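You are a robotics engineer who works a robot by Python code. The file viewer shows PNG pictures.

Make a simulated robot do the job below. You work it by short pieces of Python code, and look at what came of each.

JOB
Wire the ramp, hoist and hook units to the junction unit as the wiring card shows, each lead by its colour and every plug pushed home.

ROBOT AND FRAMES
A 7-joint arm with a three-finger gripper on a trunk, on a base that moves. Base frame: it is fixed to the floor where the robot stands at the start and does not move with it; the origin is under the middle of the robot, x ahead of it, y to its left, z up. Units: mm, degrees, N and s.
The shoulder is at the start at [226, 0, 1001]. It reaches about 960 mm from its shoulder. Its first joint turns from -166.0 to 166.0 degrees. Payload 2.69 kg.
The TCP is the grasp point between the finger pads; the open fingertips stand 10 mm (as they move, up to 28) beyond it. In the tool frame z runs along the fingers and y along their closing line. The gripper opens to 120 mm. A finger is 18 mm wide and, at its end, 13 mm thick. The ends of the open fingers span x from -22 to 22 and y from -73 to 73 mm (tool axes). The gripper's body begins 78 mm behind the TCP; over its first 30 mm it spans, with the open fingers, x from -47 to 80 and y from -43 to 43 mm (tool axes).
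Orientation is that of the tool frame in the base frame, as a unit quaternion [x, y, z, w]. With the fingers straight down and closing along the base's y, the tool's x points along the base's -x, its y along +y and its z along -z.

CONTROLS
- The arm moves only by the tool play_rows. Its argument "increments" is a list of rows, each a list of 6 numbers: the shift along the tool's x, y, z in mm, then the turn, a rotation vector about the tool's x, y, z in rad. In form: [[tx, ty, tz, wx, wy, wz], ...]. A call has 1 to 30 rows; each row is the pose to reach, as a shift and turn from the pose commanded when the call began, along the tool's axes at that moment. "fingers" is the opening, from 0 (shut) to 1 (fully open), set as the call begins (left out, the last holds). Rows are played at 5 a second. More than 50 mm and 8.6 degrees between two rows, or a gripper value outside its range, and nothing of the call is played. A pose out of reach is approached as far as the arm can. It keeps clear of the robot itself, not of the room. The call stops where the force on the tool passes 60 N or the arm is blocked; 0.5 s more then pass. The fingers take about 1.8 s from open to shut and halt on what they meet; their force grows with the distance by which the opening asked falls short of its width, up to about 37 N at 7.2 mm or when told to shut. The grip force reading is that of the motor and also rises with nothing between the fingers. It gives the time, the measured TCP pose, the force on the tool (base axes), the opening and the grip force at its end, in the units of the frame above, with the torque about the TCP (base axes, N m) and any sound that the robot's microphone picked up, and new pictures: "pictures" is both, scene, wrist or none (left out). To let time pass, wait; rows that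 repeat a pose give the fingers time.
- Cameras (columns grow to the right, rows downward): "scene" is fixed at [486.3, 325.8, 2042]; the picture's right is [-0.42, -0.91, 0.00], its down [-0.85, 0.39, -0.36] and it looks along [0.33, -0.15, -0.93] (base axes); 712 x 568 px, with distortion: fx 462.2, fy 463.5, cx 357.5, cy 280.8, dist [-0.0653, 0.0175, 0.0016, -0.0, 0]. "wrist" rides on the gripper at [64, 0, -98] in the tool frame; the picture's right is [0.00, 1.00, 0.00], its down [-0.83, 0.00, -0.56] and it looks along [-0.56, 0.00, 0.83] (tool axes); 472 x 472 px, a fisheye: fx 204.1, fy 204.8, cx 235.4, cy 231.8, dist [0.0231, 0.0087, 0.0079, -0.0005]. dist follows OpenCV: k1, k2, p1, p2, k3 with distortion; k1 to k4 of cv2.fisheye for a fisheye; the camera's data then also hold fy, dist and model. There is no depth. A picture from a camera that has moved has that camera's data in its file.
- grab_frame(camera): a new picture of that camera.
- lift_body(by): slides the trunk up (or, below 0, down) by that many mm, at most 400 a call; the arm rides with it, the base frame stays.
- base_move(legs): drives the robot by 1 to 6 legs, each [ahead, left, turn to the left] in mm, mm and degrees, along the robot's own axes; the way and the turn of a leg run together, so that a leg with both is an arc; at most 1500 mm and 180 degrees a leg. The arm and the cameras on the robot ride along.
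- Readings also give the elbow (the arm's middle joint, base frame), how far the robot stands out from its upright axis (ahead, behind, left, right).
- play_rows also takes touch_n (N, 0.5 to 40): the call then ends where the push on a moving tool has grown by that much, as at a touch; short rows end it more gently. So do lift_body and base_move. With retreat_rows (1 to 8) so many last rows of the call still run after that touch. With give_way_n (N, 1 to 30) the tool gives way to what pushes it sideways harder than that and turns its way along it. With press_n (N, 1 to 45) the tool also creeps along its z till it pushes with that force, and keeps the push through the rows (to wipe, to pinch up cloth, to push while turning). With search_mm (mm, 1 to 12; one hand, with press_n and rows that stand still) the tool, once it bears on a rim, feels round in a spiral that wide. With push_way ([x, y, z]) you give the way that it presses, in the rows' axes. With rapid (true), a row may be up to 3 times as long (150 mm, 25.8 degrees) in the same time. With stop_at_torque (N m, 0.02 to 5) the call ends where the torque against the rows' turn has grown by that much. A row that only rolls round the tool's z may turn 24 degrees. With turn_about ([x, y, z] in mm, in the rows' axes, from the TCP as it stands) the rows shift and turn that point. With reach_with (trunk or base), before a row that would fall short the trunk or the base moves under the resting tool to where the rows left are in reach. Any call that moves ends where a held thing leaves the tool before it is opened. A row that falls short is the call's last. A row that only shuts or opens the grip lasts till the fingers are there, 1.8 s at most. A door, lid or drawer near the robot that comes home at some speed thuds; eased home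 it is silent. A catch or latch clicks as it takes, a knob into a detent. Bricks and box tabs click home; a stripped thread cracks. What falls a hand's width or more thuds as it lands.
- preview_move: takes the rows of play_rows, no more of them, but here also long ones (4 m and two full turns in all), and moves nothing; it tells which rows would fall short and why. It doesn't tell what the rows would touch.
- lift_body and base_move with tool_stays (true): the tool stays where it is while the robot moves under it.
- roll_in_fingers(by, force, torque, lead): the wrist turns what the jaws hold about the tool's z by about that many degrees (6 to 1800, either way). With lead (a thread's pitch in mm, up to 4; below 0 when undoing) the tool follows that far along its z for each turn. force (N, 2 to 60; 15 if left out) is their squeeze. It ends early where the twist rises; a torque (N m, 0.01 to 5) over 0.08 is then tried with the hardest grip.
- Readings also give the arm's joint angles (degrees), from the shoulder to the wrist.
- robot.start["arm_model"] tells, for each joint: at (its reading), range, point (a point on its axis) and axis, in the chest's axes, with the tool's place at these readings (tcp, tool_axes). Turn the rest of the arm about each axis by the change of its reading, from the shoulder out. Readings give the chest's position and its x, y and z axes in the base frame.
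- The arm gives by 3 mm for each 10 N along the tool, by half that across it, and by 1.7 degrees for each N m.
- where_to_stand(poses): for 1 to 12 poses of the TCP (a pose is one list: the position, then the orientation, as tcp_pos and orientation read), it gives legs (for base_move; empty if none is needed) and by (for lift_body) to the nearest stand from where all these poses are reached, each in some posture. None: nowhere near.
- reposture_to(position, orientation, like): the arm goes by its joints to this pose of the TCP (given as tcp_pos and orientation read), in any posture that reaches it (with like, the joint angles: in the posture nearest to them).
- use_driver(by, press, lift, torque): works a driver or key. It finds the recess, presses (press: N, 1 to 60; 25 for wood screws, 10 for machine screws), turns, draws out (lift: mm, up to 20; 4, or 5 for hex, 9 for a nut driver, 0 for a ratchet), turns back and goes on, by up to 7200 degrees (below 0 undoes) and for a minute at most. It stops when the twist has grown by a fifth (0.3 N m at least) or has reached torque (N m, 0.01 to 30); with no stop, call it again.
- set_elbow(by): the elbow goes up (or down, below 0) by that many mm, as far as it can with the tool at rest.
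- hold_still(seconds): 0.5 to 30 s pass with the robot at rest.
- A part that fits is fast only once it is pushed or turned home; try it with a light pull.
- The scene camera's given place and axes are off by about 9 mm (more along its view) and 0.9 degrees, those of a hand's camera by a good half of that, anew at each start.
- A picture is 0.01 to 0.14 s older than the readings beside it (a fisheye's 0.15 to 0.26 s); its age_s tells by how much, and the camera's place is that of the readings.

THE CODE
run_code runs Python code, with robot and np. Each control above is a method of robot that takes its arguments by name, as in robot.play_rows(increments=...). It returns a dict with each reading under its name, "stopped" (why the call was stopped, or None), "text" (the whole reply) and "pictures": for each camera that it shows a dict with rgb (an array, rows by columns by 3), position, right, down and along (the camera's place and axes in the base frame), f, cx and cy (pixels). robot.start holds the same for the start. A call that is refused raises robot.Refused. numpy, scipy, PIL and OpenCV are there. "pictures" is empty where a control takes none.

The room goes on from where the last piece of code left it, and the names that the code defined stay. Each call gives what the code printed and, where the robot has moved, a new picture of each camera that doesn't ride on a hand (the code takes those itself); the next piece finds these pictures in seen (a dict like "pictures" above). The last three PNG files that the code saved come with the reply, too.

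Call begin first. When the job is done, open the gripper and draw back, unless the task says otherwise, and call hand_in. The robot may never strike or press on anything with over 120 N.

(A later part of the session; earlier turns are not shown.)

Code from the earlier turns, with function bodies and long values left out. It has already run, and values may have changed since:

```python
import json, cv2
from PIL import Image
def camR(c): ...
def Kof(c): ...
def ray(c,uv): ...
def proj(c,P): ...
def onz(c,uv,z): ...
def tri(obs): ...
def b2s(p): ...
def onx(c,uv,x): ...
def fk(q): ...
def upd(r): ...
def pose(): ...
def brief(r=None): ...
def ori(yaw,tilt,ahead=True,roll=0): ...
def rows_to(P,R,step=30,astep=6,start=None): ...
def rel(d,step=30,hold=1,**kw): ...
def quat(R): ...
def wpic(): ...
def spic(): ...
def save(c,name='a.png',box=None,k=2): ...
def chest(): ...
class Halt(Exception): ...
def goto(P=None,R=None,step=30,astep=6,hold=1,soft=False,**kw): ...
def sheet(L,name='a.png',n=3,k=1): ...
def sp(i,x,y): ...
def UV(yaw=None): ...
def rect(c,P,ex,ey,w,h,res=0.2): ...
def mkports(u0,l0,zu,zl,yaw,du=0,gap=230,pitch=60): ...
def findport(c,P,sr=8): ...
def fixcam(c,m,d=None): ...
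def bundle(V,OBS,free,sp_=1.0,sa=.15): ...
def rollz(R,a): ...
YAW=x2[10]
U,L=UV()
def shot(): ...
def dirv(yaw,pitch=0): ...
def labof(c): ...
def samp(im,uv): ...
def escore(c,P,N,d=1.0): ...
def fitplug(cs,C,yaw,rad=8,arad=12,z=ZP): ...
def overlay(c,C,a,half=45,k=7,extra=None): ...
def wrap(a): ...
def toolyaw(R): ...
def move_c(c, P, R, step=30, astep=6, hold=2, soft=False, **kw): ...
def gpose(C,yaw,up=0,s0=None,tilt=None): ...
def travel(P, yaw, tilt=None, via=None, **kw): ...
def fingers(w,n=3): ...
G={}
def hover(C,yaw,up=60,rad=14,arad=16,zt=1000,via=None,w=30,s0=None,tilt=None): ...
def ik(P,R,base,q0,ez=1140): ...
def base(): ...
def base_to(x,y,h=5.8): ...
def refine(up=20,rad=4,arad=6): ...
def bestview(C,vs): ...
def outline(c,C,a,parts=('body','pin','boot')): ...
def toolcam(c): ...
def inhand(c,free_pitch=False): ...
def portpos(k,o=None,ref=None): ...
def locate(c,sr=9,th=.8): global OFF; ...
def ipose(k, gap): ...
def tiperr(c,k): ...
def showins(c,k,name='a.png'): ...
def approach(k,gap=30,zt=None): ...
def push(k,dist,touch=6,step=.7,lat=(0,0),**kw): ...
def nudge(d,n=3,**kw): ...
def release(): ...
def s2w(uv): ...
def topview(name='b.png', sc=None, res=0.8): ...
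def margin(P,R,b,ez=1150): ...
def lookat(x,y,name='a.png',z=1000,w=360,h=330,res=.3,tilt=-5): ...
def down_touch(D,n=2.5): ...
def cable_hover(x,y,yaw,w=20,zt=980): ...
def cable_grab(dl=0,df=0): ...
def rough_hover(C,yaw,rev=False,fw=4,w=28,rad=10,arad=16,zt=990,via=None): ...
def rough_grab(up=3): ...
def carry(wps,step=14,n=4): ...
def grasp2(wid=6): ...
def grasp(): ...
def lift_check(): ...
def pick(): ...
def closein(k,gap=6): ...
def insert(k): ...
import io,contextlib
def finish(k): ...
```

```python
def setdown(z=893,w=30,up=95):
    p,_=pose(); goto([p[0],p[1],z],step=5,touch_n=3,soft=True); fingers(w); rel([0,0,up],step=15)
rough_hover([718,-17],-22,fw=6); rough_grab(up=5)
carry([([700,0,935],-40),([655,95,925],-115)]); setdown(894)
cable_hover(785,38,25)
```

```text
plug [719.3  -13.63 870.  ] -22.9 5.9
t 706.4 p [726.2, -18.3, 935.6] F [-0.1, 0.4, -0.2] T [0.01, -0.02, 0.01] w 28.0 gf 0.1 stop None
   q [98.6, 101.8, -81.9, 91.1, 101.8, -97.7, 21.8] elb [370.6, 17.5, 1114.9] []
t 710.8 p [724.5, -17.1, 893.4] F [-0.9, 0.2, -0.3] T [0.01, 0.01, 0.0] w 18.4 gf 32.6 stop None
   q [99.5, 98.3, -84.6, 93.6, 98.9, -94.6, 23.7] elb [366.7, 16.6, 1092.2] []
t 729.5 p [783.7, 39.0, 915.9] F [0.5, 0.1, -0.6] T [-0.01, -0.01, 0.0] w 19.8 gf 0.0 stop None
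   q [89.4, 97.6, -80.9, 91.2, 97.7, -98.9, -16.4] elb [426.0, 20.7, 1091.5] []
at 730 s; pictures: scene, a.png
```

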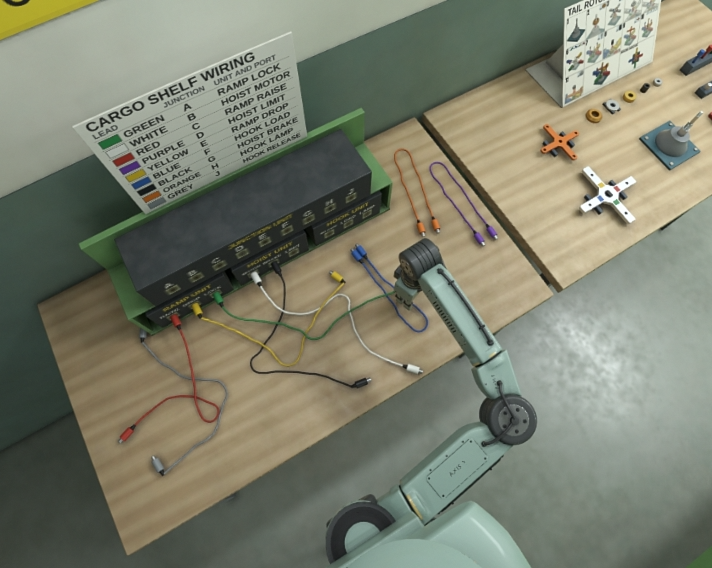

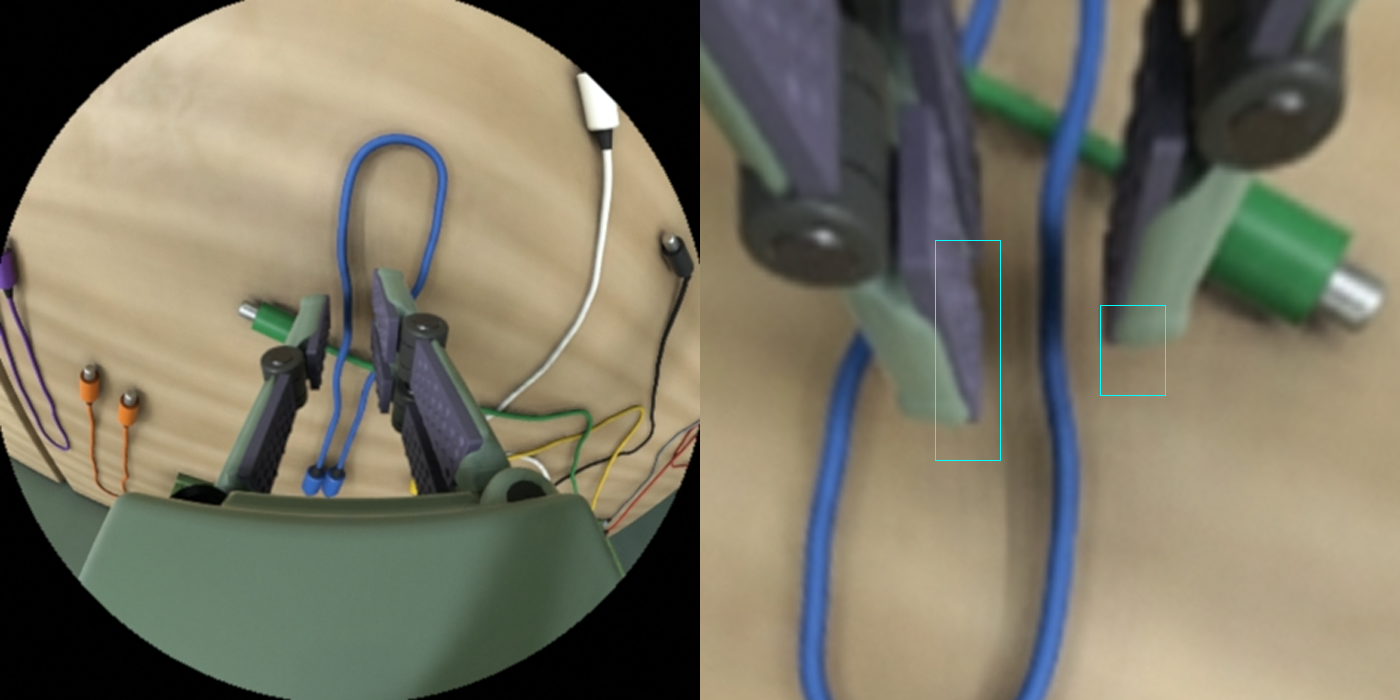

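```python
cable_grab(df=-8,dl=-1)
carry([([775,30,950],15),([745,-70,950],-30),([735,-80,905],-25)]); setdown(891,w=22)
cA=lookat(820,20,'b.png',z=1030,w=500,h=420,res=.42)
```

```text
t 733.5 p [779.3, 33.0, 888.7] F [-1.1, 0.7, 0.4] T [-0.01, 0.04, 0.0] w 19.8 gf 0.1 stop stopped in row 14: the force on the tool changed by as much as was asked; the commanded pose now lies on the row's line, as far along as the tool got
   q [90.4, 95.9, -83.1, 92.3, 96.1, -96.7, -16.8] elb [421.6, 21.0, 1077.9] []
t 737.4 p [780.6, 33.9, 888.4] F [0.6, -0.6, 0.7] T [-0.03, 0.01, -0.05] w 3.2 gf 36.8 stop None
   q [90.4, 95.8, -83.0, 92.2, 96.0, -96.7, -16.9] elb [421.7, 17.2, 1075.4] []
at 756 s; pictures: scene, b.png
```

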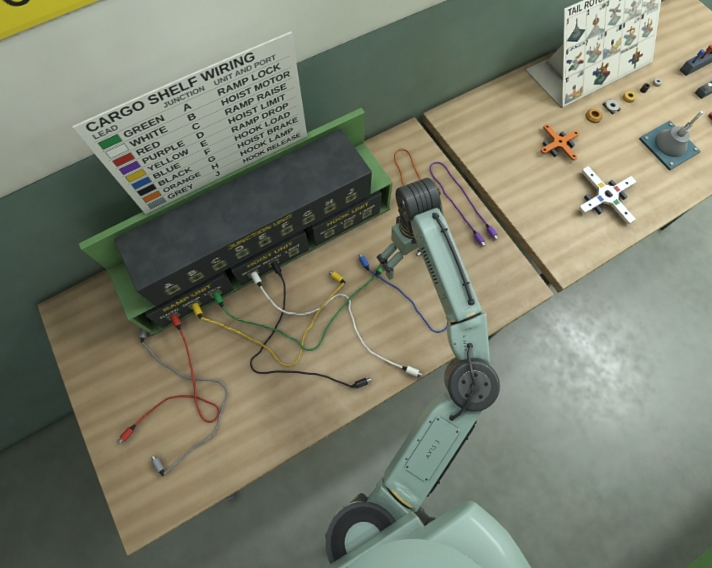

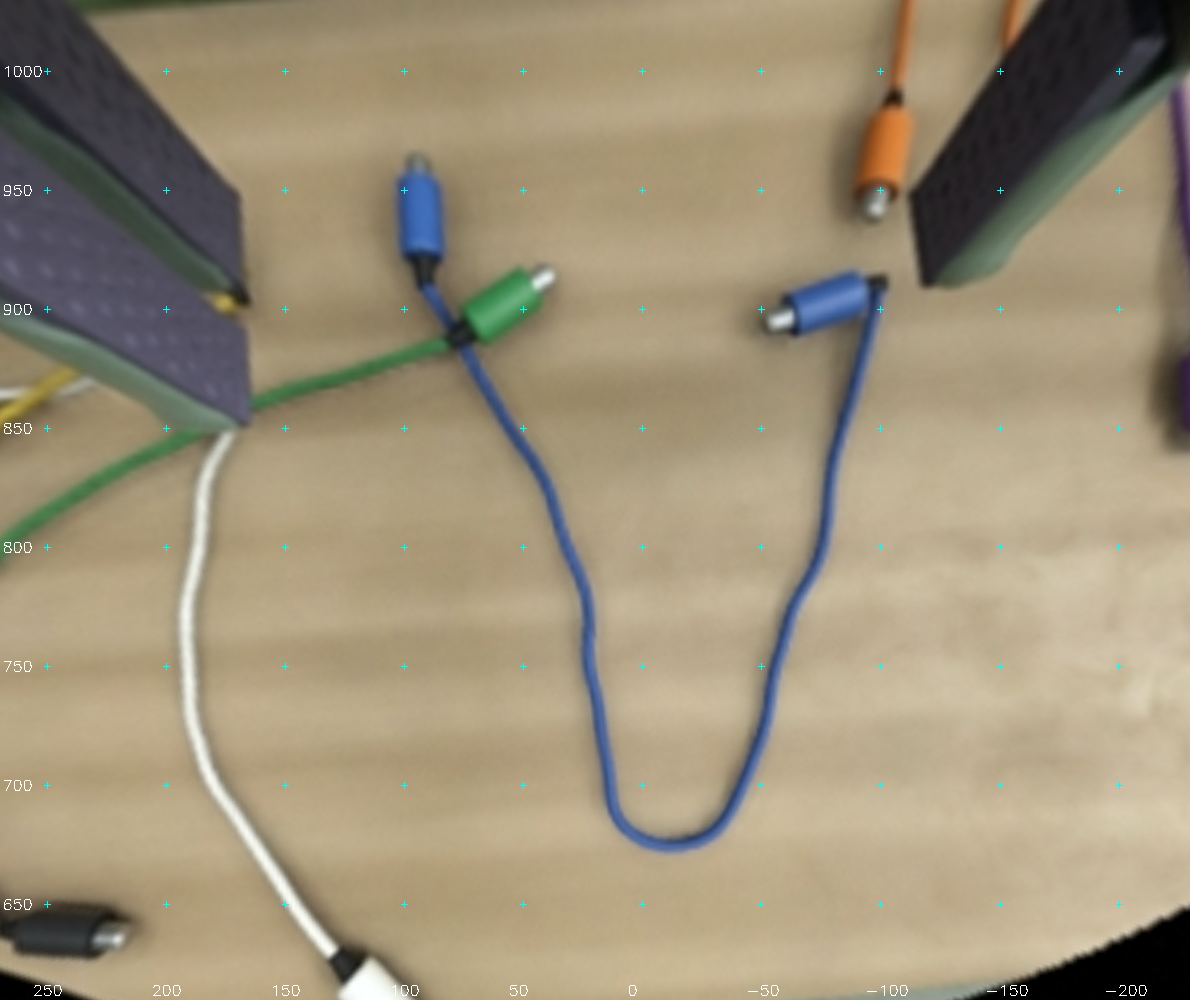

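```python
rough_hover([902,57],-57,fw=9,w=26); rough_grab(up=5)
carry([([880,70,930],-65),([805,95,920],-90)]); setdown(894,up=70)
cA=lookat(780,150,'b.png',z=1000,w=460,h=400,res=.42)
```

```text
plug [900.15  59.67 870.  ] -52.6 6.9
t 759.6 p [906.4, 48.9, 935.1] F [0.1, -0.1, 0.3] T [0.04, 0.03, 0.02] w 26.3 gf 0.0 stop None
   q [67.7, 101.9, -87.1, 62.4, 99.3, -98.2, 58.1] elb [552.5, 76.8, 1112.2] []
t 764.1 p [904.2, 52.6, 895.1] F [0.1, -0.4, 0.1] T [0.0, 0.02, -0.01] w 17.6 gf 28.3 stop None
   q [69.0, 98.9, -88.7, 65.8, 97.8, -94.8, 55.4] elb [544.9, 67.2, 1097.8] []
at 781 s; pictures: scene, a.png, b.png
```

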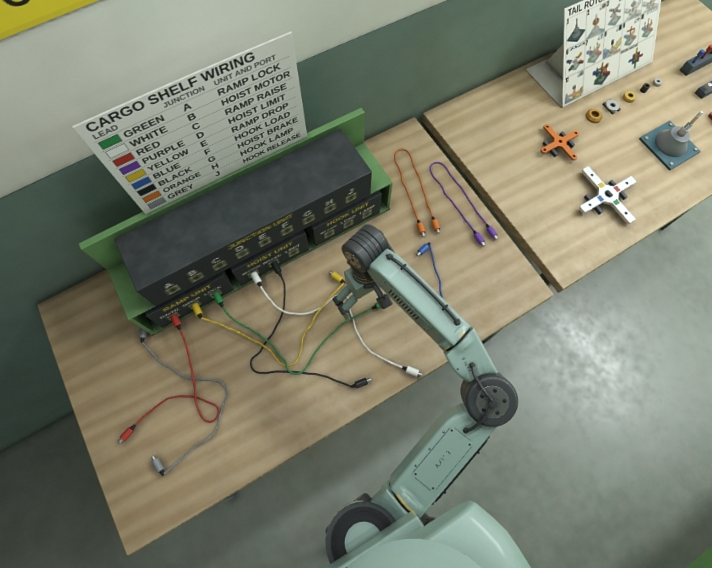

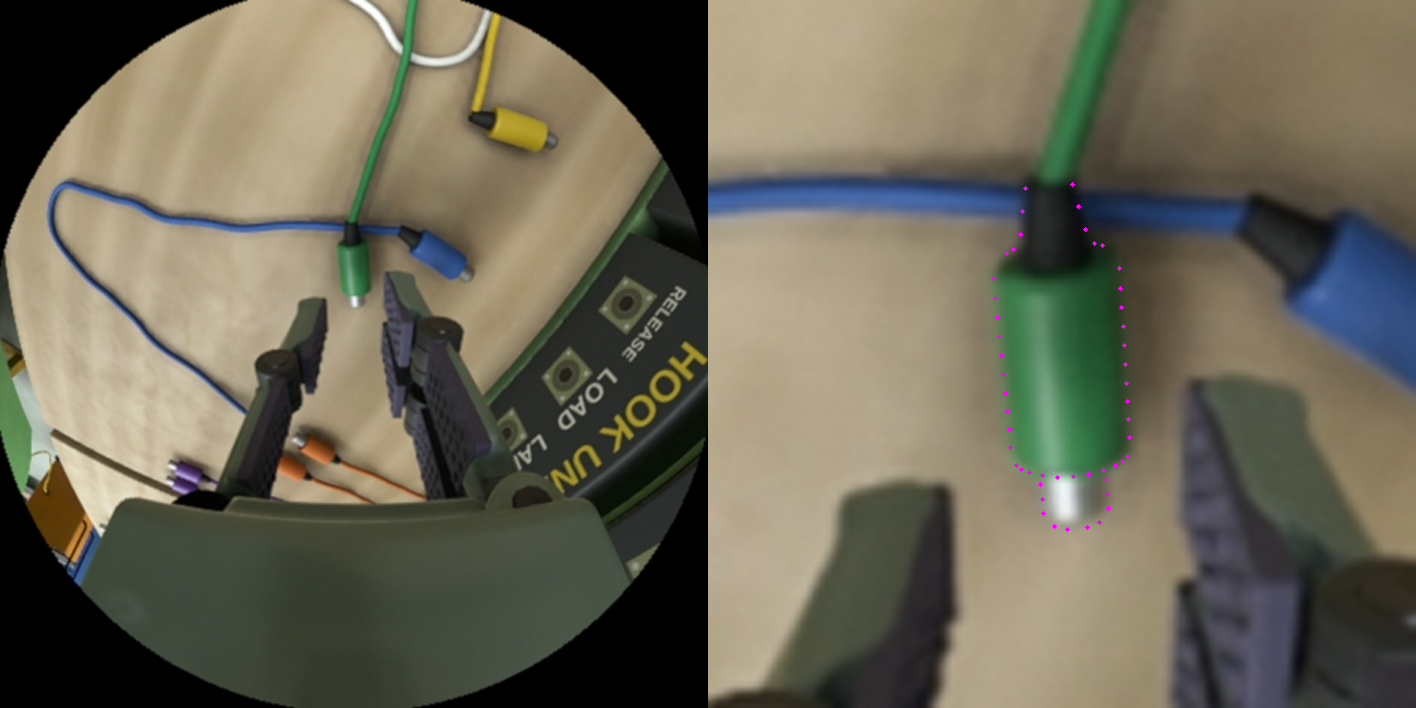

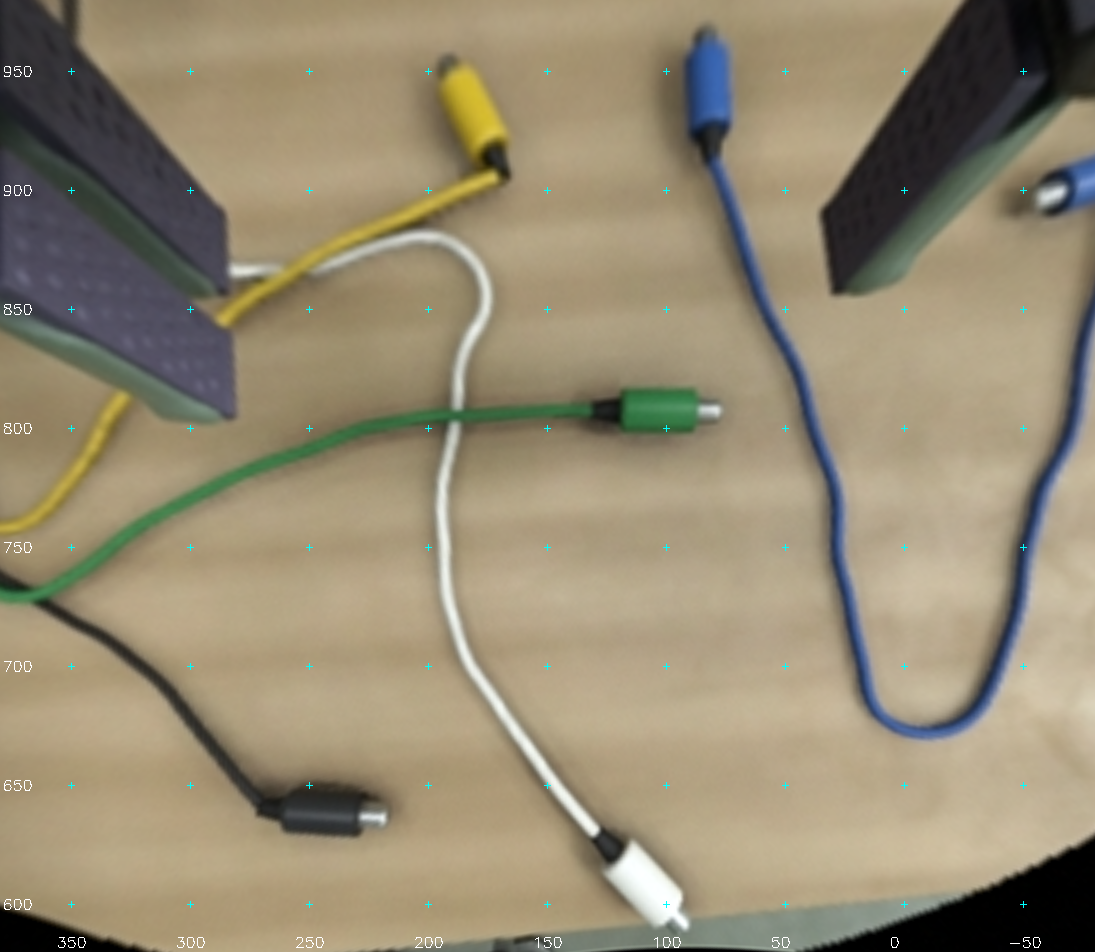

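```python
hover([807,102],-90,w=28); pick()
carry([([815,140,1020,12],-80),([860,320,1080,12],-20),([885,530,1075,12],YAW)])
approach('A')
```

```text
plug [804.69 104.74 870.  ] -89.9 7.2
t 785.9 p [809.3, 116.0, 953.4] F [0.4, -0.1, 0.4] T [0.0, -0.01, -0.01] w 28.1 gf 0.1 stop None
   q [82.3, 110.6, -85.7, 99.3, 100.0, -95.6, 112.8] elb [462.8, 50.7, 1166.0] []
plug [806.72 104.31 870.  ] -89.9 6.9
t 787.3 p [802.9, 121.0, 914.1] F [-0.5, 0.2, 0.1] T [0.02, 0.01, 0.03] w 28.1 gf 0.1 stop None
   q [82.9, 108.1, -88.7, 103.3, 96.7, -92.1, 115.8] elb [464.8, 44.9, 1152.7] []
2nd touch z 894.6 True [0.1, -0.2, -0.7]
t 794.7 p [805.4, 119.7, 894.2] F [-0.1, 0.7, 0.1] T [-0.01, 0.03, 0.0] w 17.5 gf 36.9 stop None
   q [82.4, 106.2, -90.1, 103.2, 95.0, -91.7, 116.0] elb [471.7, 41.0, 1137.3] []
z at grasp 894.7 Ct [-10.43   0.    25.54] at [-0.98  0.    0.21]
in hand ds,dy,dyaw [-0.49  0.61  0.64] score 6.8
in hand ds,dy,dyaw [-0.48 -0.15  0.2 ] score 7.8
ports [('A', 0.97), ('C', 0.98), ('D', 0.97)] OFF [-0.43 -1.57  0.2  -0.1 ] res 0.5
ports [('A', 0.95), ('C', 0.97), ('D', 0.97), ('E', 0.96)] OFF [ 1.39  0.62 -0.52 -0.02] res 0.2
tip err [-30.01  -0.51  -0.16  -0.07   0.  ]
t 821.8 p [924.2, 549.9, 1059.7] F [0.1, -0.7, 0.1] T [-0.02, -0.01, 0.0] w 17.5 gf 36.9 stop None
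   q [29.8, 113.1, -78.9, 78.0, 101.4, -97.4, 51.2] elb [666.6, 268.1, 1185.0] []
at 822 s; pictures: scene, c.png, a.png
```

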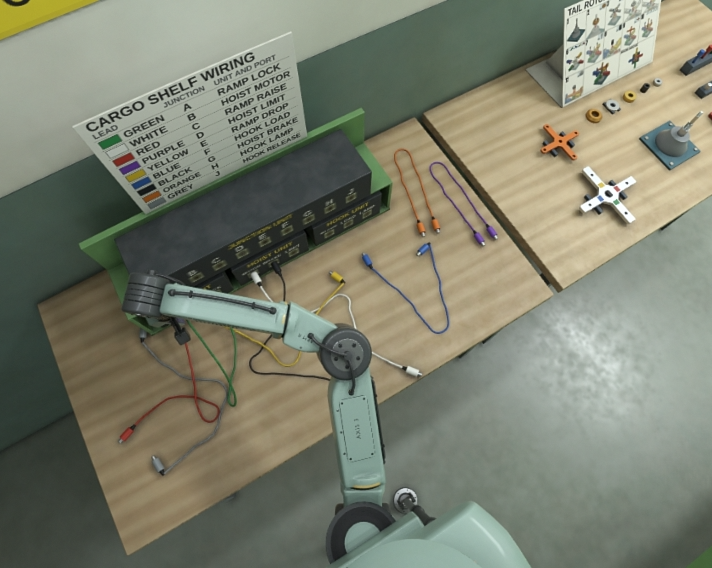

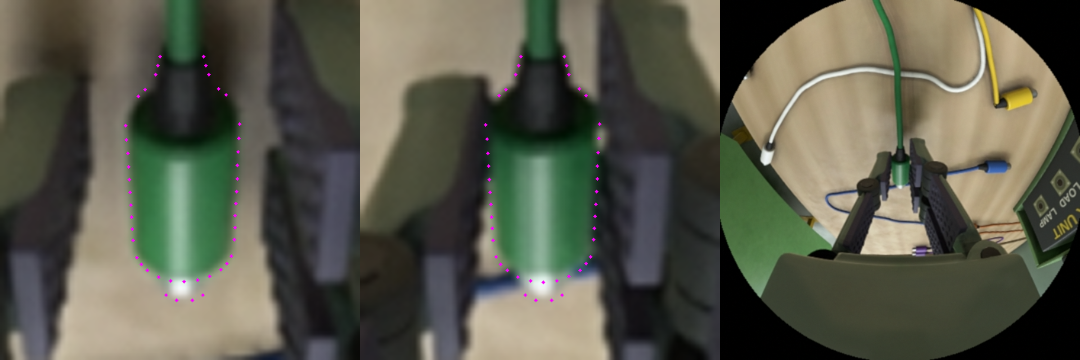

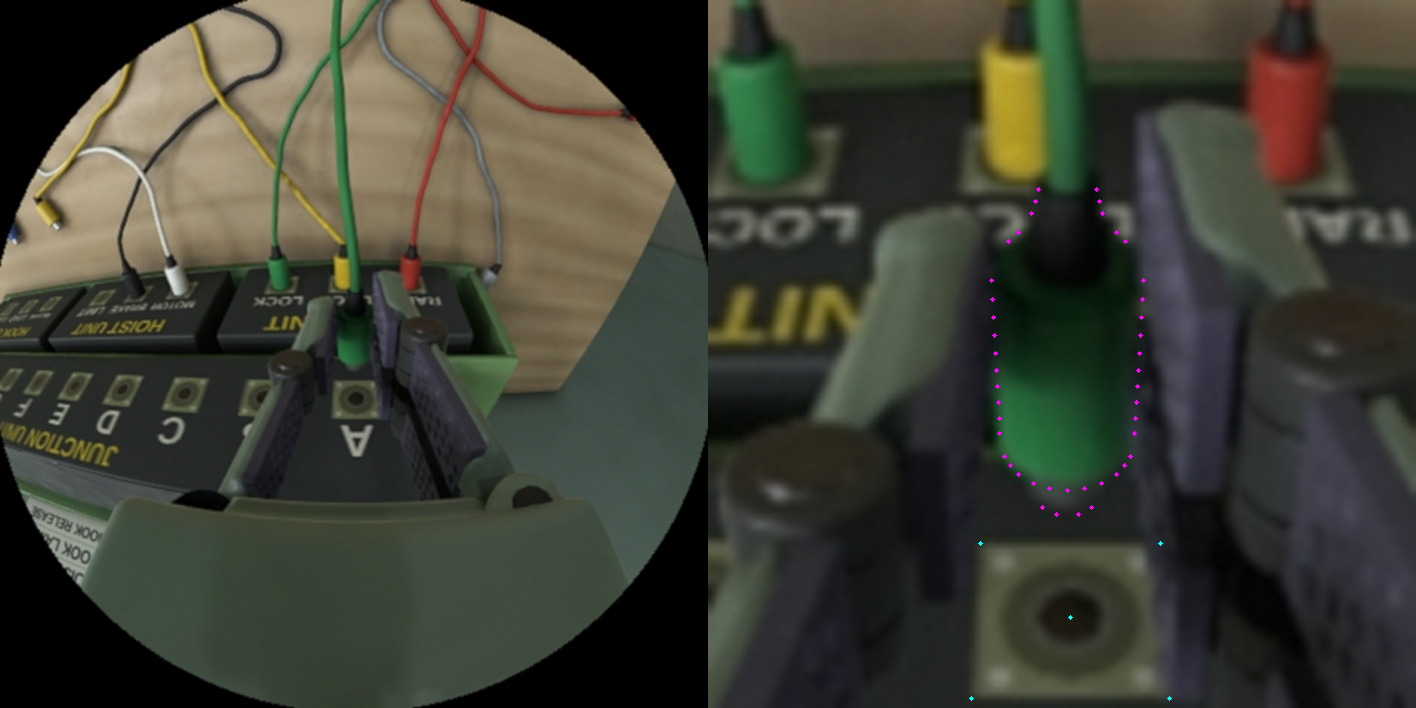

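```python
insert('A')
travel([800,60,1110],YAW); goto([800,-40,1040]); topview()
```

```text
ports [('C', 0.98), ('D', 0.97), ('E', 0.94)] OFF [ 0.03 -0.23 -0.13 -0.08] res 0.3
tip err [-6.21 -0.19 -0.68 -0.09 -0.01]
push F(u,l,z) [-4.44  0.85  1.3 ] | []
seated [ 9.98  1.87  1.14  0.13 -1.12] snap True T [-0.08, 0.42, 0.04]
depth:force 3.6:-4,1,1 z61| 3.8:-3,1,0 z62| 4.1:-4,2,0 z62| 5.8:-7,0,2 z61| 5.2:-8,0,1 z62| 5.6:-10,-1,-1 z62| 7.4:-12,-0,-0 z60| 9.4:-10,0,-1 z62| 10.0:-10,1,-0 z62*| 10.7:-11,-1,2 z62| 10.8:-14,-1,-1 z62| 10.8:-19,-1,1 z62| 10.8:-22,-1,-0 z62| 10.8:-7,-1,1 z62| 10.7:-2,1,-1 z62| 10.7:-0,-0,0 z61| 10.7:3,1,0 z61| 10.6:1,1,0 z61|
t 842.1 p [963.3, 554.7, 1061.3] F [-0.3, 0.6, 0.9] T [0.0, 0.01, 0.01] w 29.2 gf 0.1 stop None
   q [24.0, 112.6, -81.4, 66.5, 99.3, -97.8, 44.8] elb [679.1, 301.8, 1181.3] []
ports [('C', 0.97), ('D', 0.95)] OFF [ 0.33 -0.89  0.09 -0.05] res 0.2
at 851 s; pictures: scene, a.png, b.png
```

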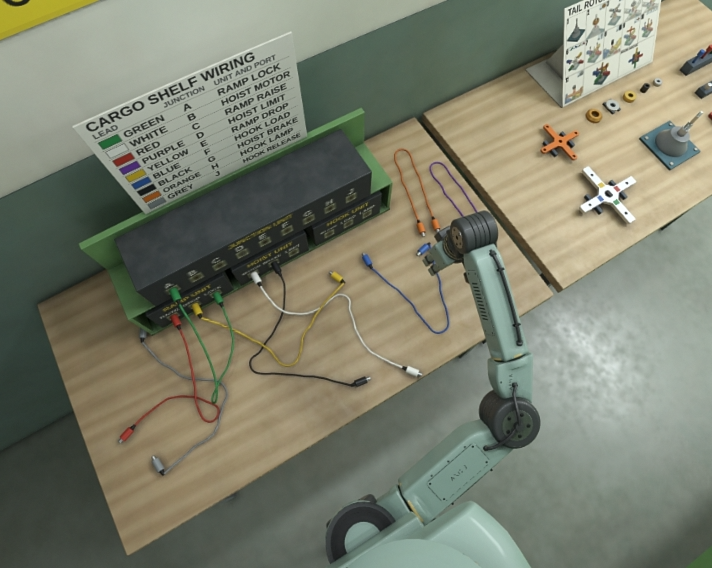

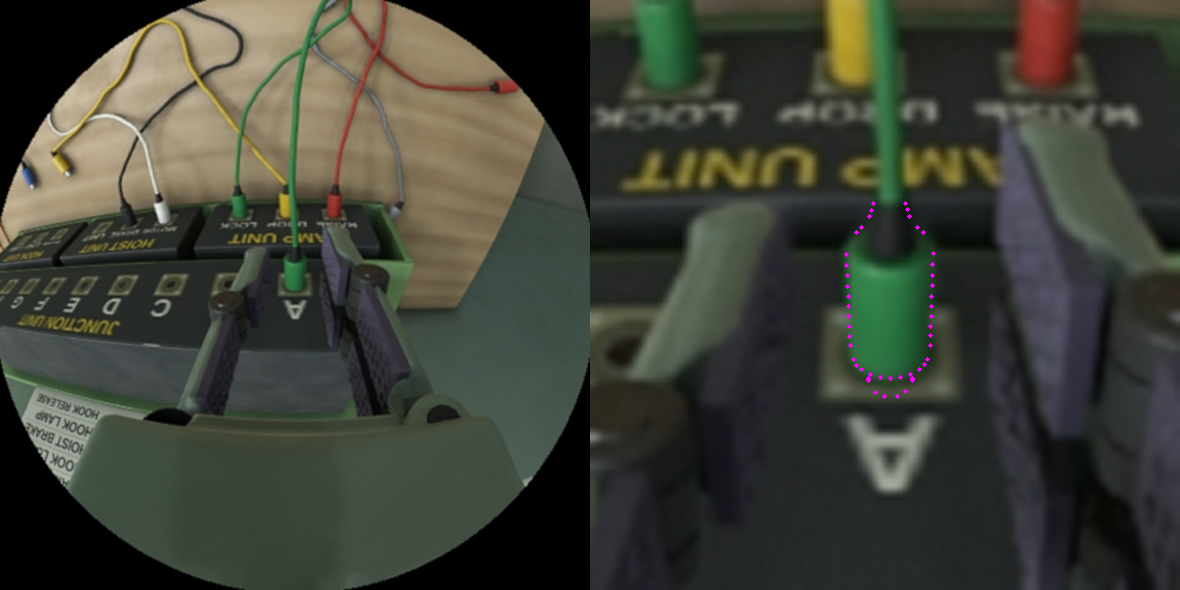

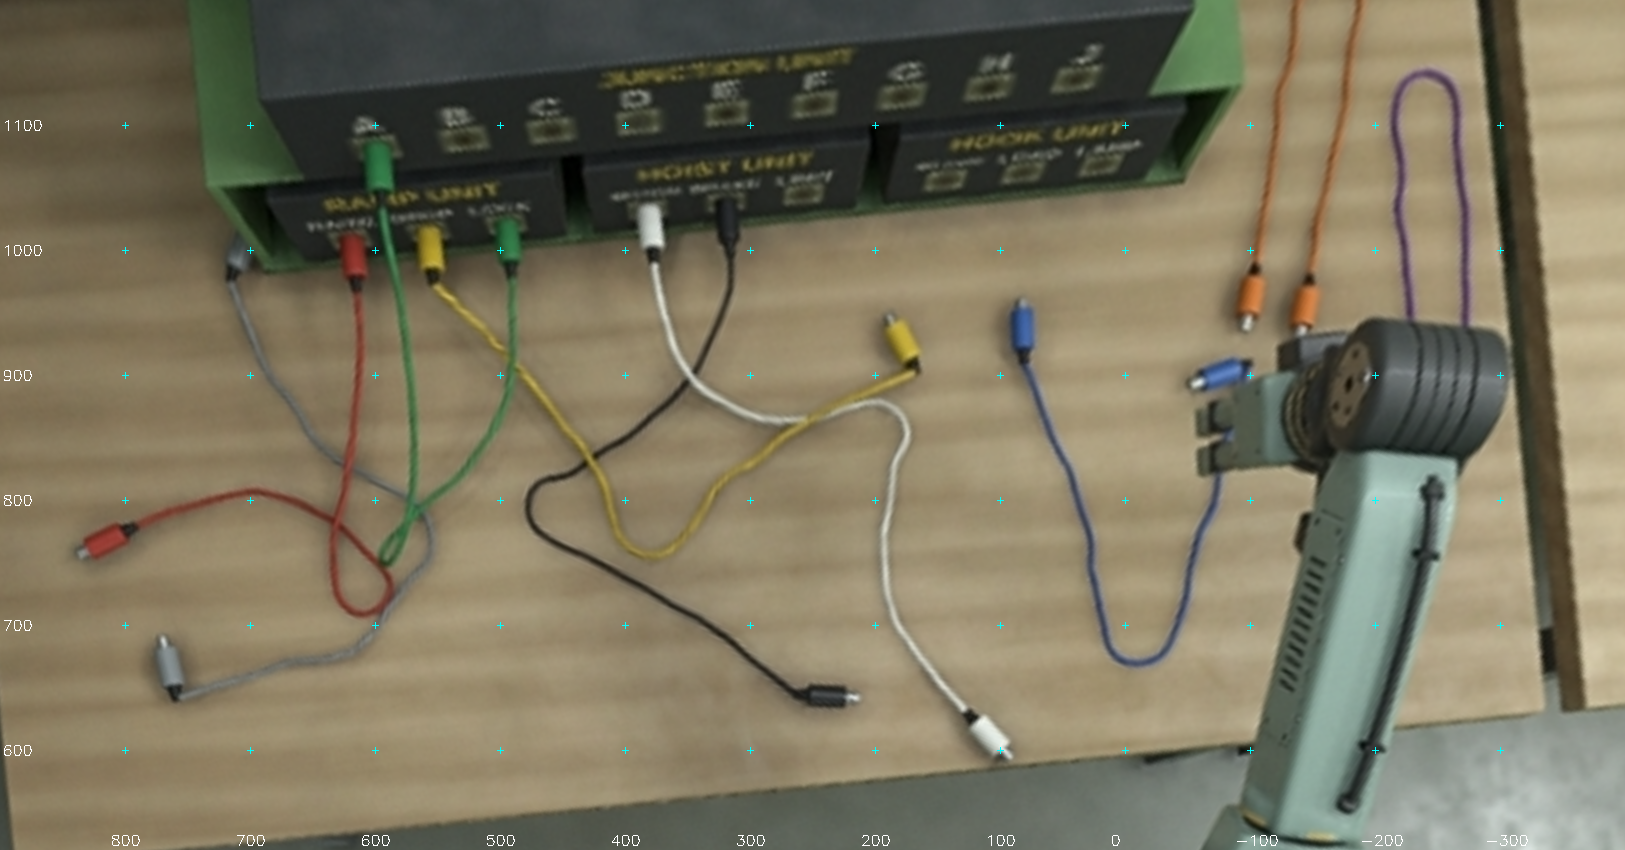

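```python
print(margin(*gpose([765,818],115,0),base()),margin(*gpose([765,818],115,100),base()))
goto([760,100,1100]); travel([740,600,1100],60)
hover([765,818],115,zt=1050); pick()
carry([([740,790,1000,12],115),([640,680,1070,12],80),([700,520,1100,12],20),([880,430,1090,12],YAW)])
approach('C')
```

```text
(np.float64(40.826831210828004), array([   4.21,  109.79, -100.35,   80.24,  118.78,  -74.17,  -37.99])) (np.float64(24.450659151556252), array([  3.07, 108.24, -84.42,  73.54, 113.33, -90.55, -36.11]))
plug [766.88 811.89 870.  ] 116.2 5.8
t 860.7 p [772.3, 804.6, 956.0] F [0.0, 0.1, -0.9] T [0.0, -0.02, -0.03] w 29.2 gf 0.1 stop None
   q [3.7, 98.7, -78.2, 78.4, 102.8, -92.7, -32.1] elb [706.0, 417.7, 1098.9] []
plug [768.29 810.59 870.  ] 115.9 4.7
t 862.0 p [772.6, 797.7, 912.2] F [-0.6, 0.5, 0.1] T [0.0, 0.01, 0.0] w 29.2 gf 0.2 stop None
   q [5.3, 95.5, -81.0, 81.4, 100.8, -89.8, -32.9] elb [708.6, 407.7, 1080.0] []
2nd touch z 894.9 True [-0.5, 0.2, 0.0]
t 869.3 p [776.2, 794.5, 895.2] F [0.0, -0.9, 0.1] T [0.02, 0.01, 0.02] w 17.7 gf 35.3 stop None
   q [5.7, 93.7, -81.4, 81.6, 99.2, -89.1, -33.4] elb [712.1, 404.4, 1065.5] []
z at grasp 895.0 Ct [-10.44   0.    25.59] at [-0.98  0.    0.21]
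in hand ds,dy,dyaw [-0.1   0.46  0.84] score 4.5
in hand ds,dy,dyaw [ 0.11 -0.06  0.2 ] score 5.5
ports [('C', 0.98), ('E', 0.97), ('F', 0.97)] OFF [ 0.1  -0.59 -0.73 -0.04] res 0.7
ports [('C', 0.96), ('E', 0.98), ('F', 0.97), ('G', 0.96)] OFF [-0.03 -0.02 -0.07 -0.05] res 0.4
tip err [-28.78  -0.27  -0.47  -0.43  -0.14]
t 902.2 p [936.7, 432.7, 1059.6] F [0.0, -1.0, 0.3] T [-0.03, 0.04, -0.01] w 17.7 gf 35.5 stop None
   q [43.3, 109.7, -74.1, 81.2, 99.7, -99.2, 41.8] elb [640.0, 193.5, 1170.1] []
at 902 s; pictures: scene, c.png, a.png
```

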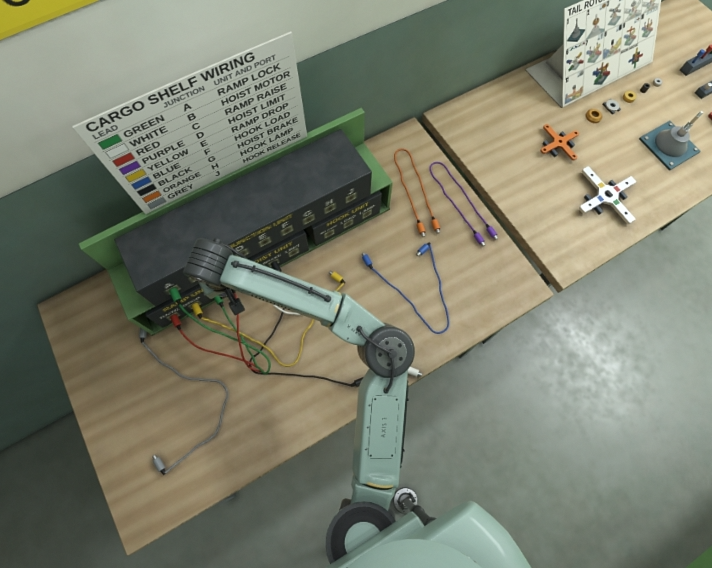

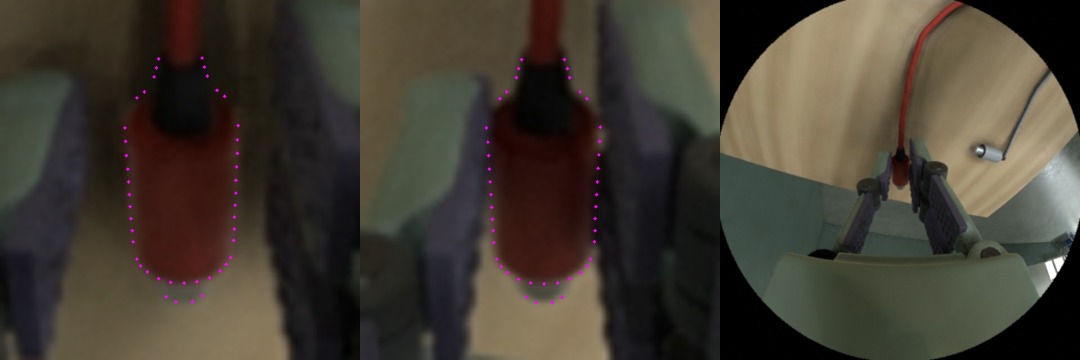

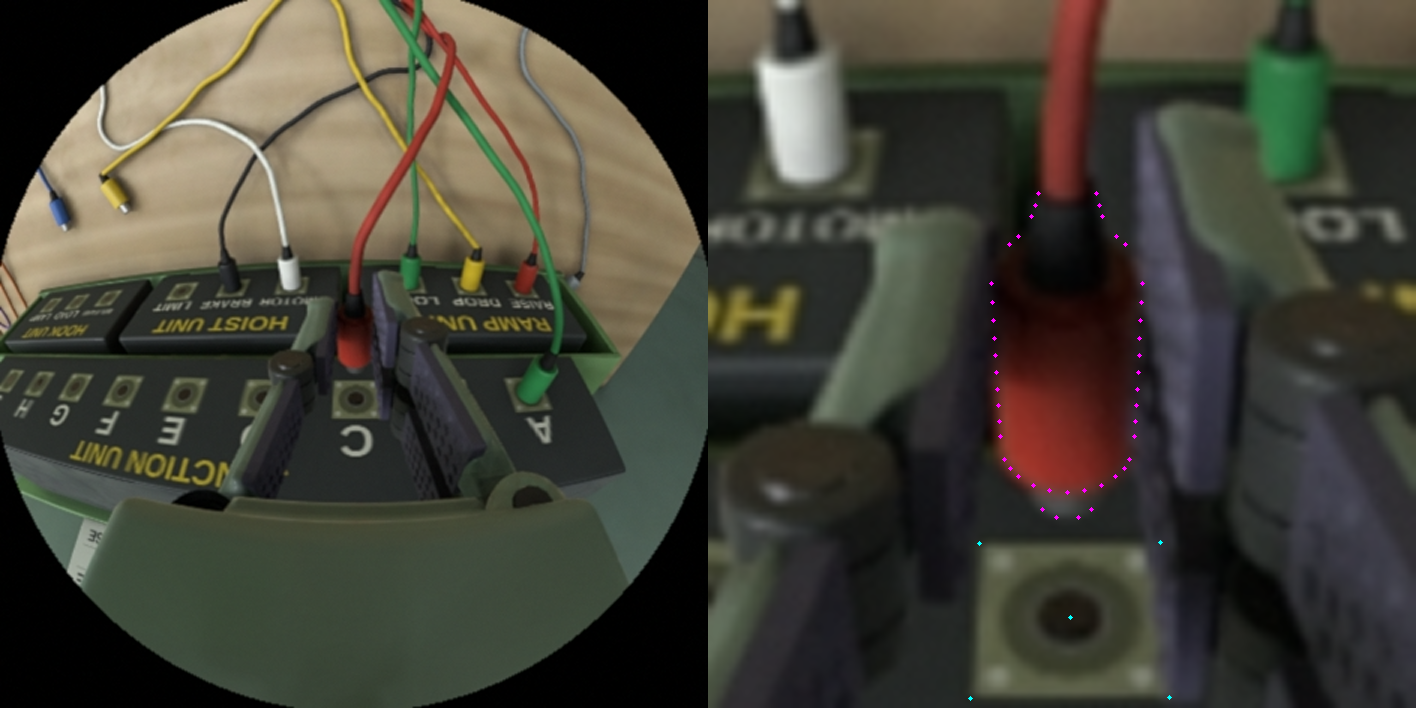

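```python
insert('C')
travel([800,60,1110],YAW); goto([800,-40,1040]); topview()
```

```text
ports [('E', 0.97), ('F', 0.96), ('G', 0.94), ('LIMIT', 0.93)] OFF [-0.59  0.47  0.12 -0.1 ] res 1.7
tip err [-5.63 -0.03  1.13  0.19  0.4 ]
push F(u,l,z) [-4.66 -0.34 -0.2 ] | []
seated [10.47  0.24  2.21  0.45 -0.61] snap True T [-0.08, 0.52, 0.04]
depth:force 3.6:-4,-1,-1 z59| 3.7:-5,-0,1 z60| 4.6:-8,1,-0 z60| 5.2:-11,-1,-0 z60| 6.6:-12,-0,1 z60| 7.7:-10,1,1 z61| 9.0:-10,-0,-2 z61*| 10.5:-10,-1,0 z61| 10.5:-11,-0,1 z61| 10.6:-15,0,-0 z62| 11.0:-19,0,1 z62| 11.0:-5,1,2 z62| 10.3:0,1,3 z61| 10.3:-1,3,3 z61| 10.2:1,3,3 z61| 10.2:5,2,0 z60| 10.2:4,2,3 z60|
t 922.7 p [973.0, 435.7, 1063.4] F [0.5, 0.2, -0.1] T [0.0, 0.01, -0.01] w 29.2 gf 0.0 stop None
   q [37.8, 110.0, -76.2, 71.0, 97.9, -99.0, 35.9] elb [657.1, 219.7, 1171.7] []
ports [('E', 0.96), ('F', 0.97)] OFF [-0.57  0.22 -0.31 -0.04] res 0.4
at 932 s; pictures: scene, a.png, b.png
```

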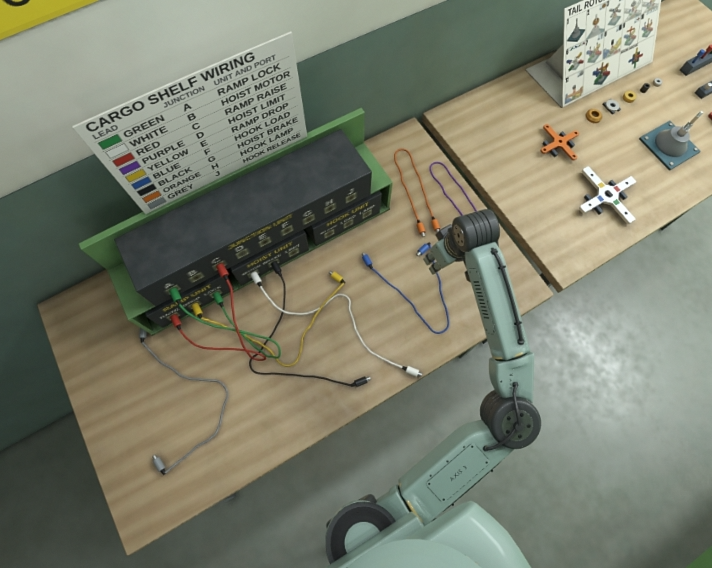

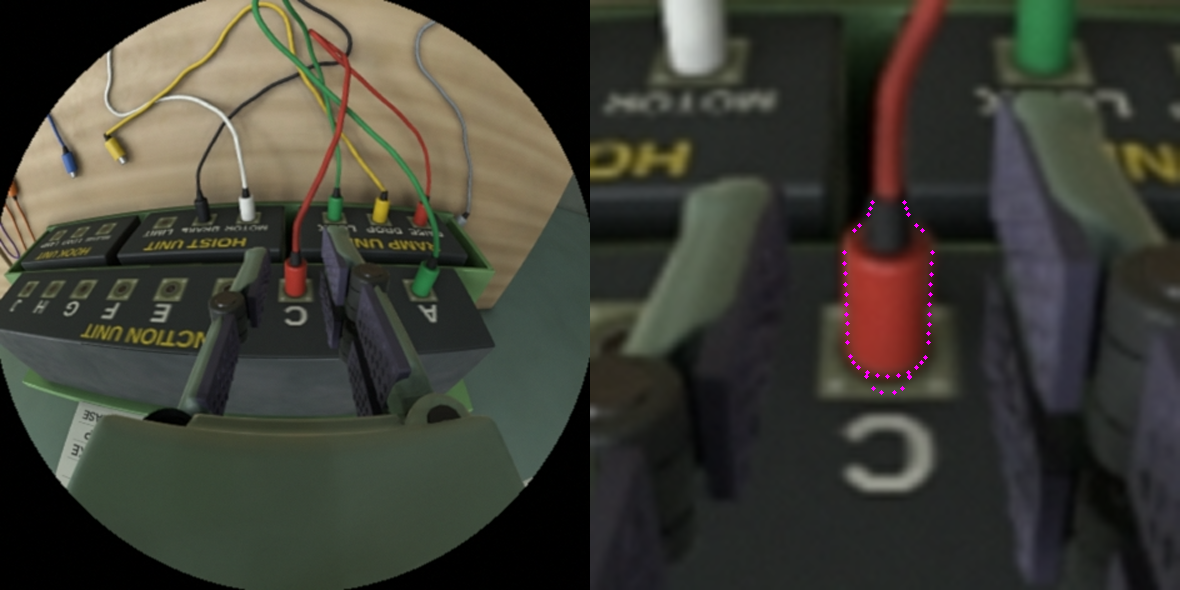

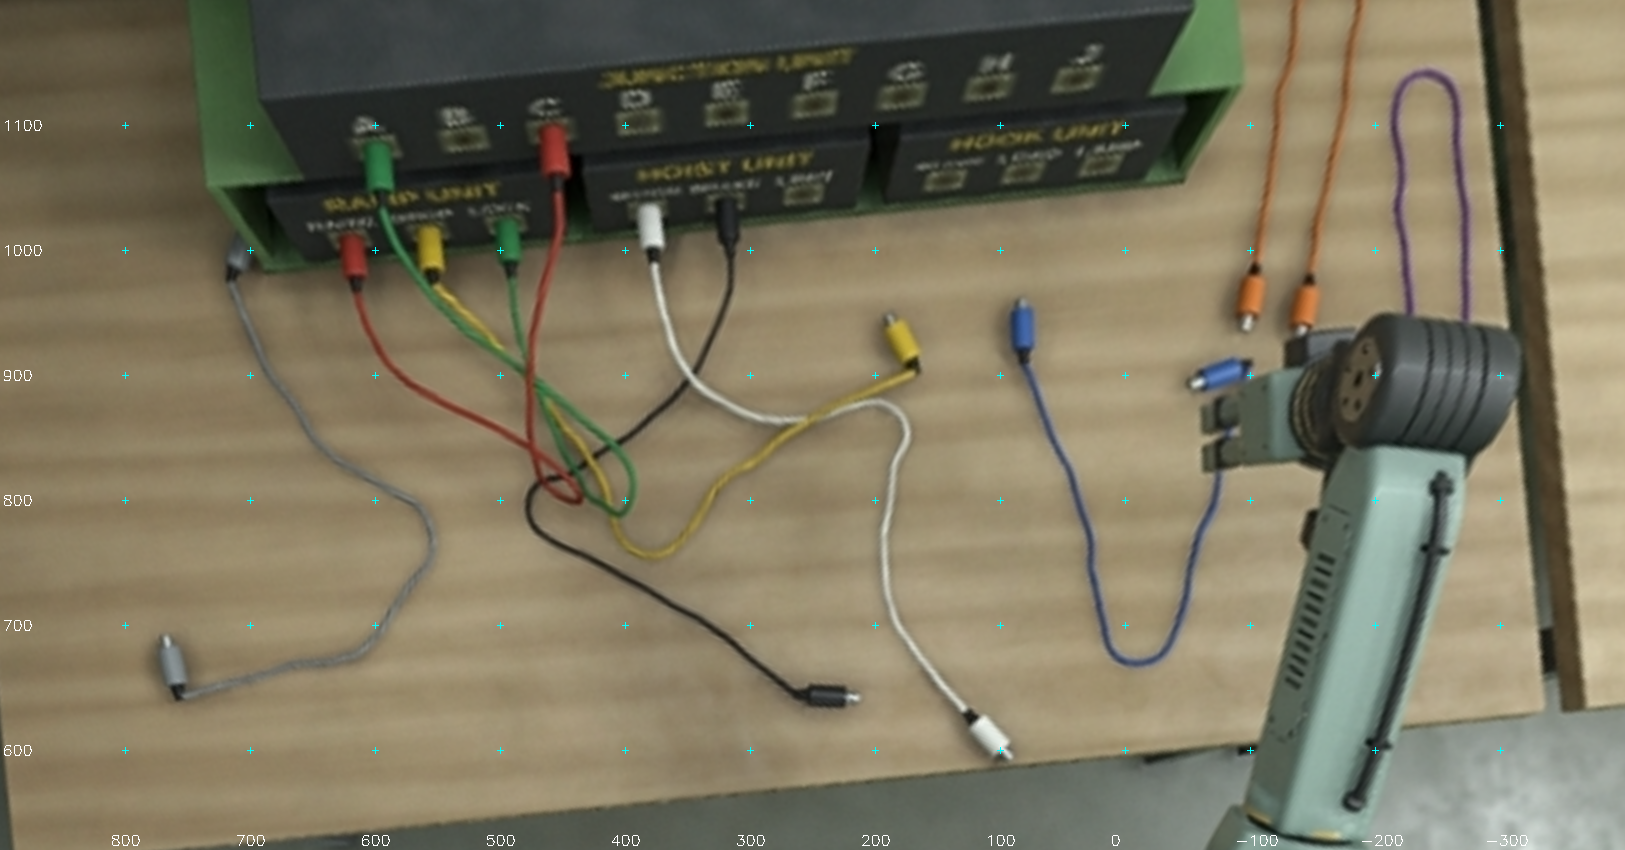

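```python
rough_hover([927,180],25,fw=7); rough_grab(up=5)
carry([([925,170,920],10),([918,142,915],-55)]); setdown(894,up=70)
hover([914,148],-55,zt=960,w=28)
```

```text
plug [924.64 177.41 870.  ] 28.1 8.8
t 935.3 p [932.4, 183.2, 936.0] F [0.0, 0.6, 0.8] T [-0.03, 0.01, -0.01] w 27.9 gf 0.1 stop None
   q [60.4, 99.7, -82.2, 72.4, 96.9, -100.3, -6.1] elb [587.8, 100.4, 1104.6] []
t 939.7 p [931.4, 182.0, 894.5] F [0.2, 0.3, -0.1] T [0.01, 0.03, 0.0] w 17.9 gf 33.5 stop None
   q [61.6, 96.6, -84.4, 75.1, 94.9, -97.1, -8.2] elb [582.3, 96.1, 1083.7] []
plug [907.94 146.97 870.  ] -59.4 8.3
t 951.6 p [904.8, 159.5, 955.4] F [-0.2, 0.1, 0.2] T [0.01, -0.01, 0.01] w 27.6 gf 0.0 stop None
   q [69.1, 105.2, -84.2, 87.5, 93.1, -94.3, 79.4] elb [538.4, 76.6, 1135.8] []
at 952 s; pictures: scene, a.png
```

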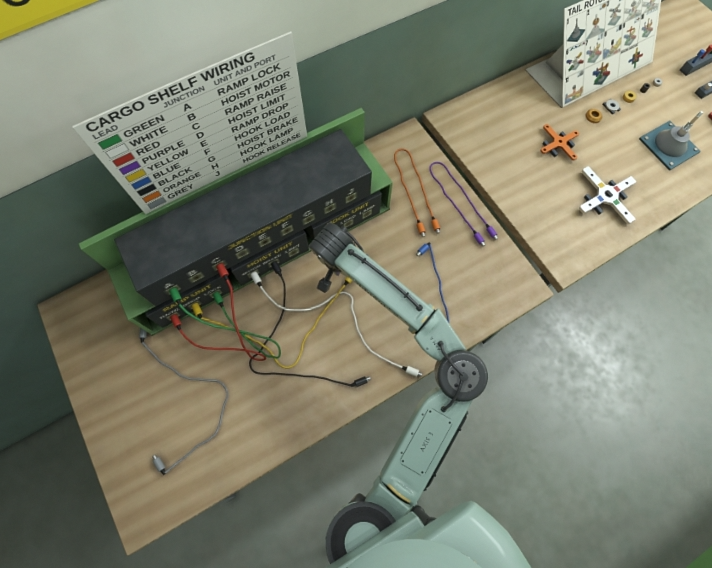

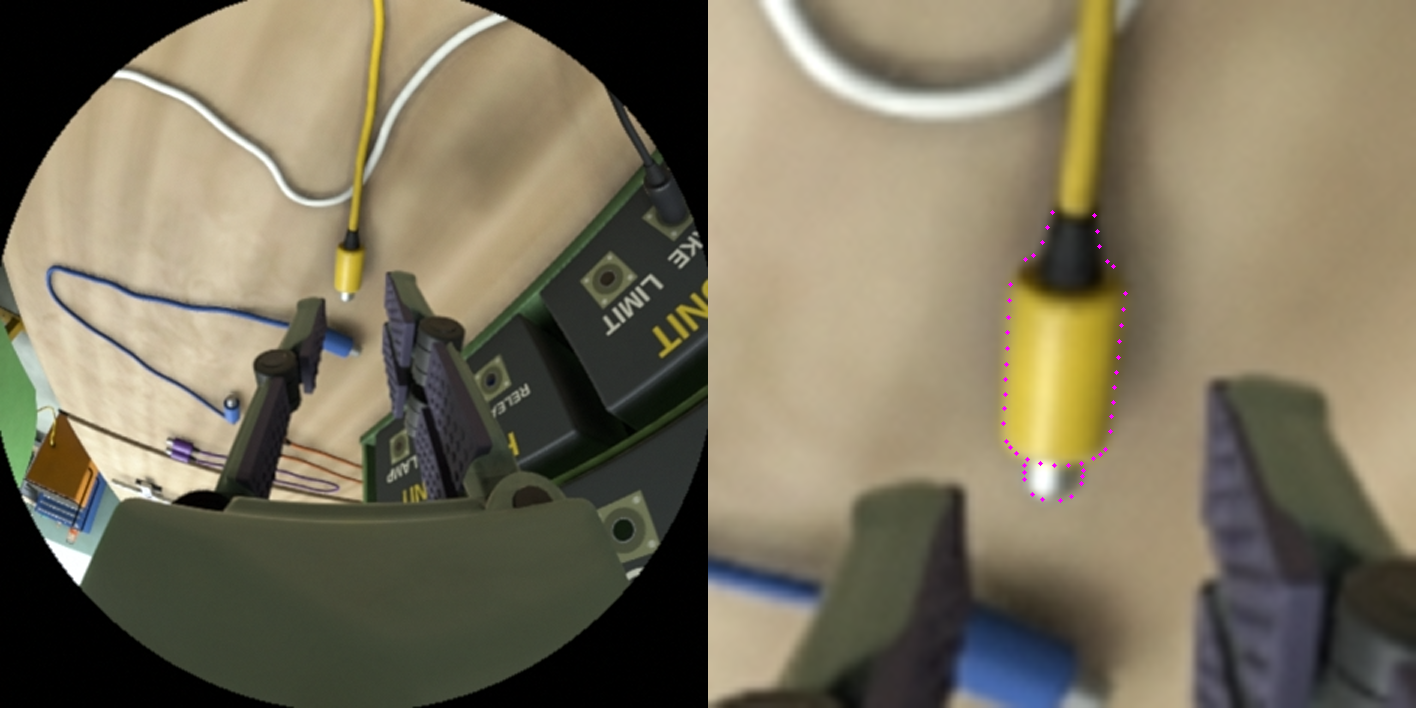

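```python
pick()
carry([([895,190,1000,12],-40),([905,290,1065,12],YAW)])
approach('E')
```

```text
plug [909.24 146.09 870.  ] -59.3 7.3
t 953.0 p [901.2, 161.6, 913.1] F [-0.6, 0.2, -1.0] T [0.04, -0.01, -0.05] w 27.6 gf 0.0 stop None
   q [69.6, 102.6, -87.1, 90.3, 90.8, -91.7, 85.9] elb [541.4, 70.7, 1121.2] []
2nd touch z 891.2 False [0.4, -0.1, 2.3]
t 959.6 p [901.7, 158.6, 892.0] F [0.4, 0.2, 2.1] T [-0.01, -0.07, -0.02] w 17.6 gf 35.8 stop None
   q [69.8, 100.6, -88.3, 91.0, 88.6, -90.5, 86.5] elb [540.2, 67.8, 1106.7] []
z at grasp 891.6 Ct [-10.59   0.    24.77] at [-0.98  0.    0.21]
in hand ds,dy,dyaw [-1.27  0.51 -1.53] score 7.2
in hand ds,dy,dyaw [-0.23 -0.41 -1.28] score 9.6
ports [('B', 0.97), ('E', 0.97), ('G', 0.97), ('H', 0.97)] OFF [ 0.66  0.38 -0.49 -0.1 ] res 1.2
ports [('B', 0.97), ('E', 0.96), ('G', 0.97), ('H', 0.97), ('J', 0.96), ('LIMIT', 0.95)] OFF [-0.3   1.23 -0.3  -0.1 ] res 1.9
tip err [-30.69  -0.09  -1.62  -0.37  -0.11]
t 974.1 p [947.4, 312.2, 1057.2] F [0.0, -0.3, -0.4] T [0.01, -0.04, 0.03] w 17.6 gf 37.1 stop None
   q [54.0, 108.8, -74.0, 78.5, 99.9, -98.5, 28.6] elb [603.8, 142.8, 1166.5] []
at 974 s; pictures: scene, c.png, a.png
```

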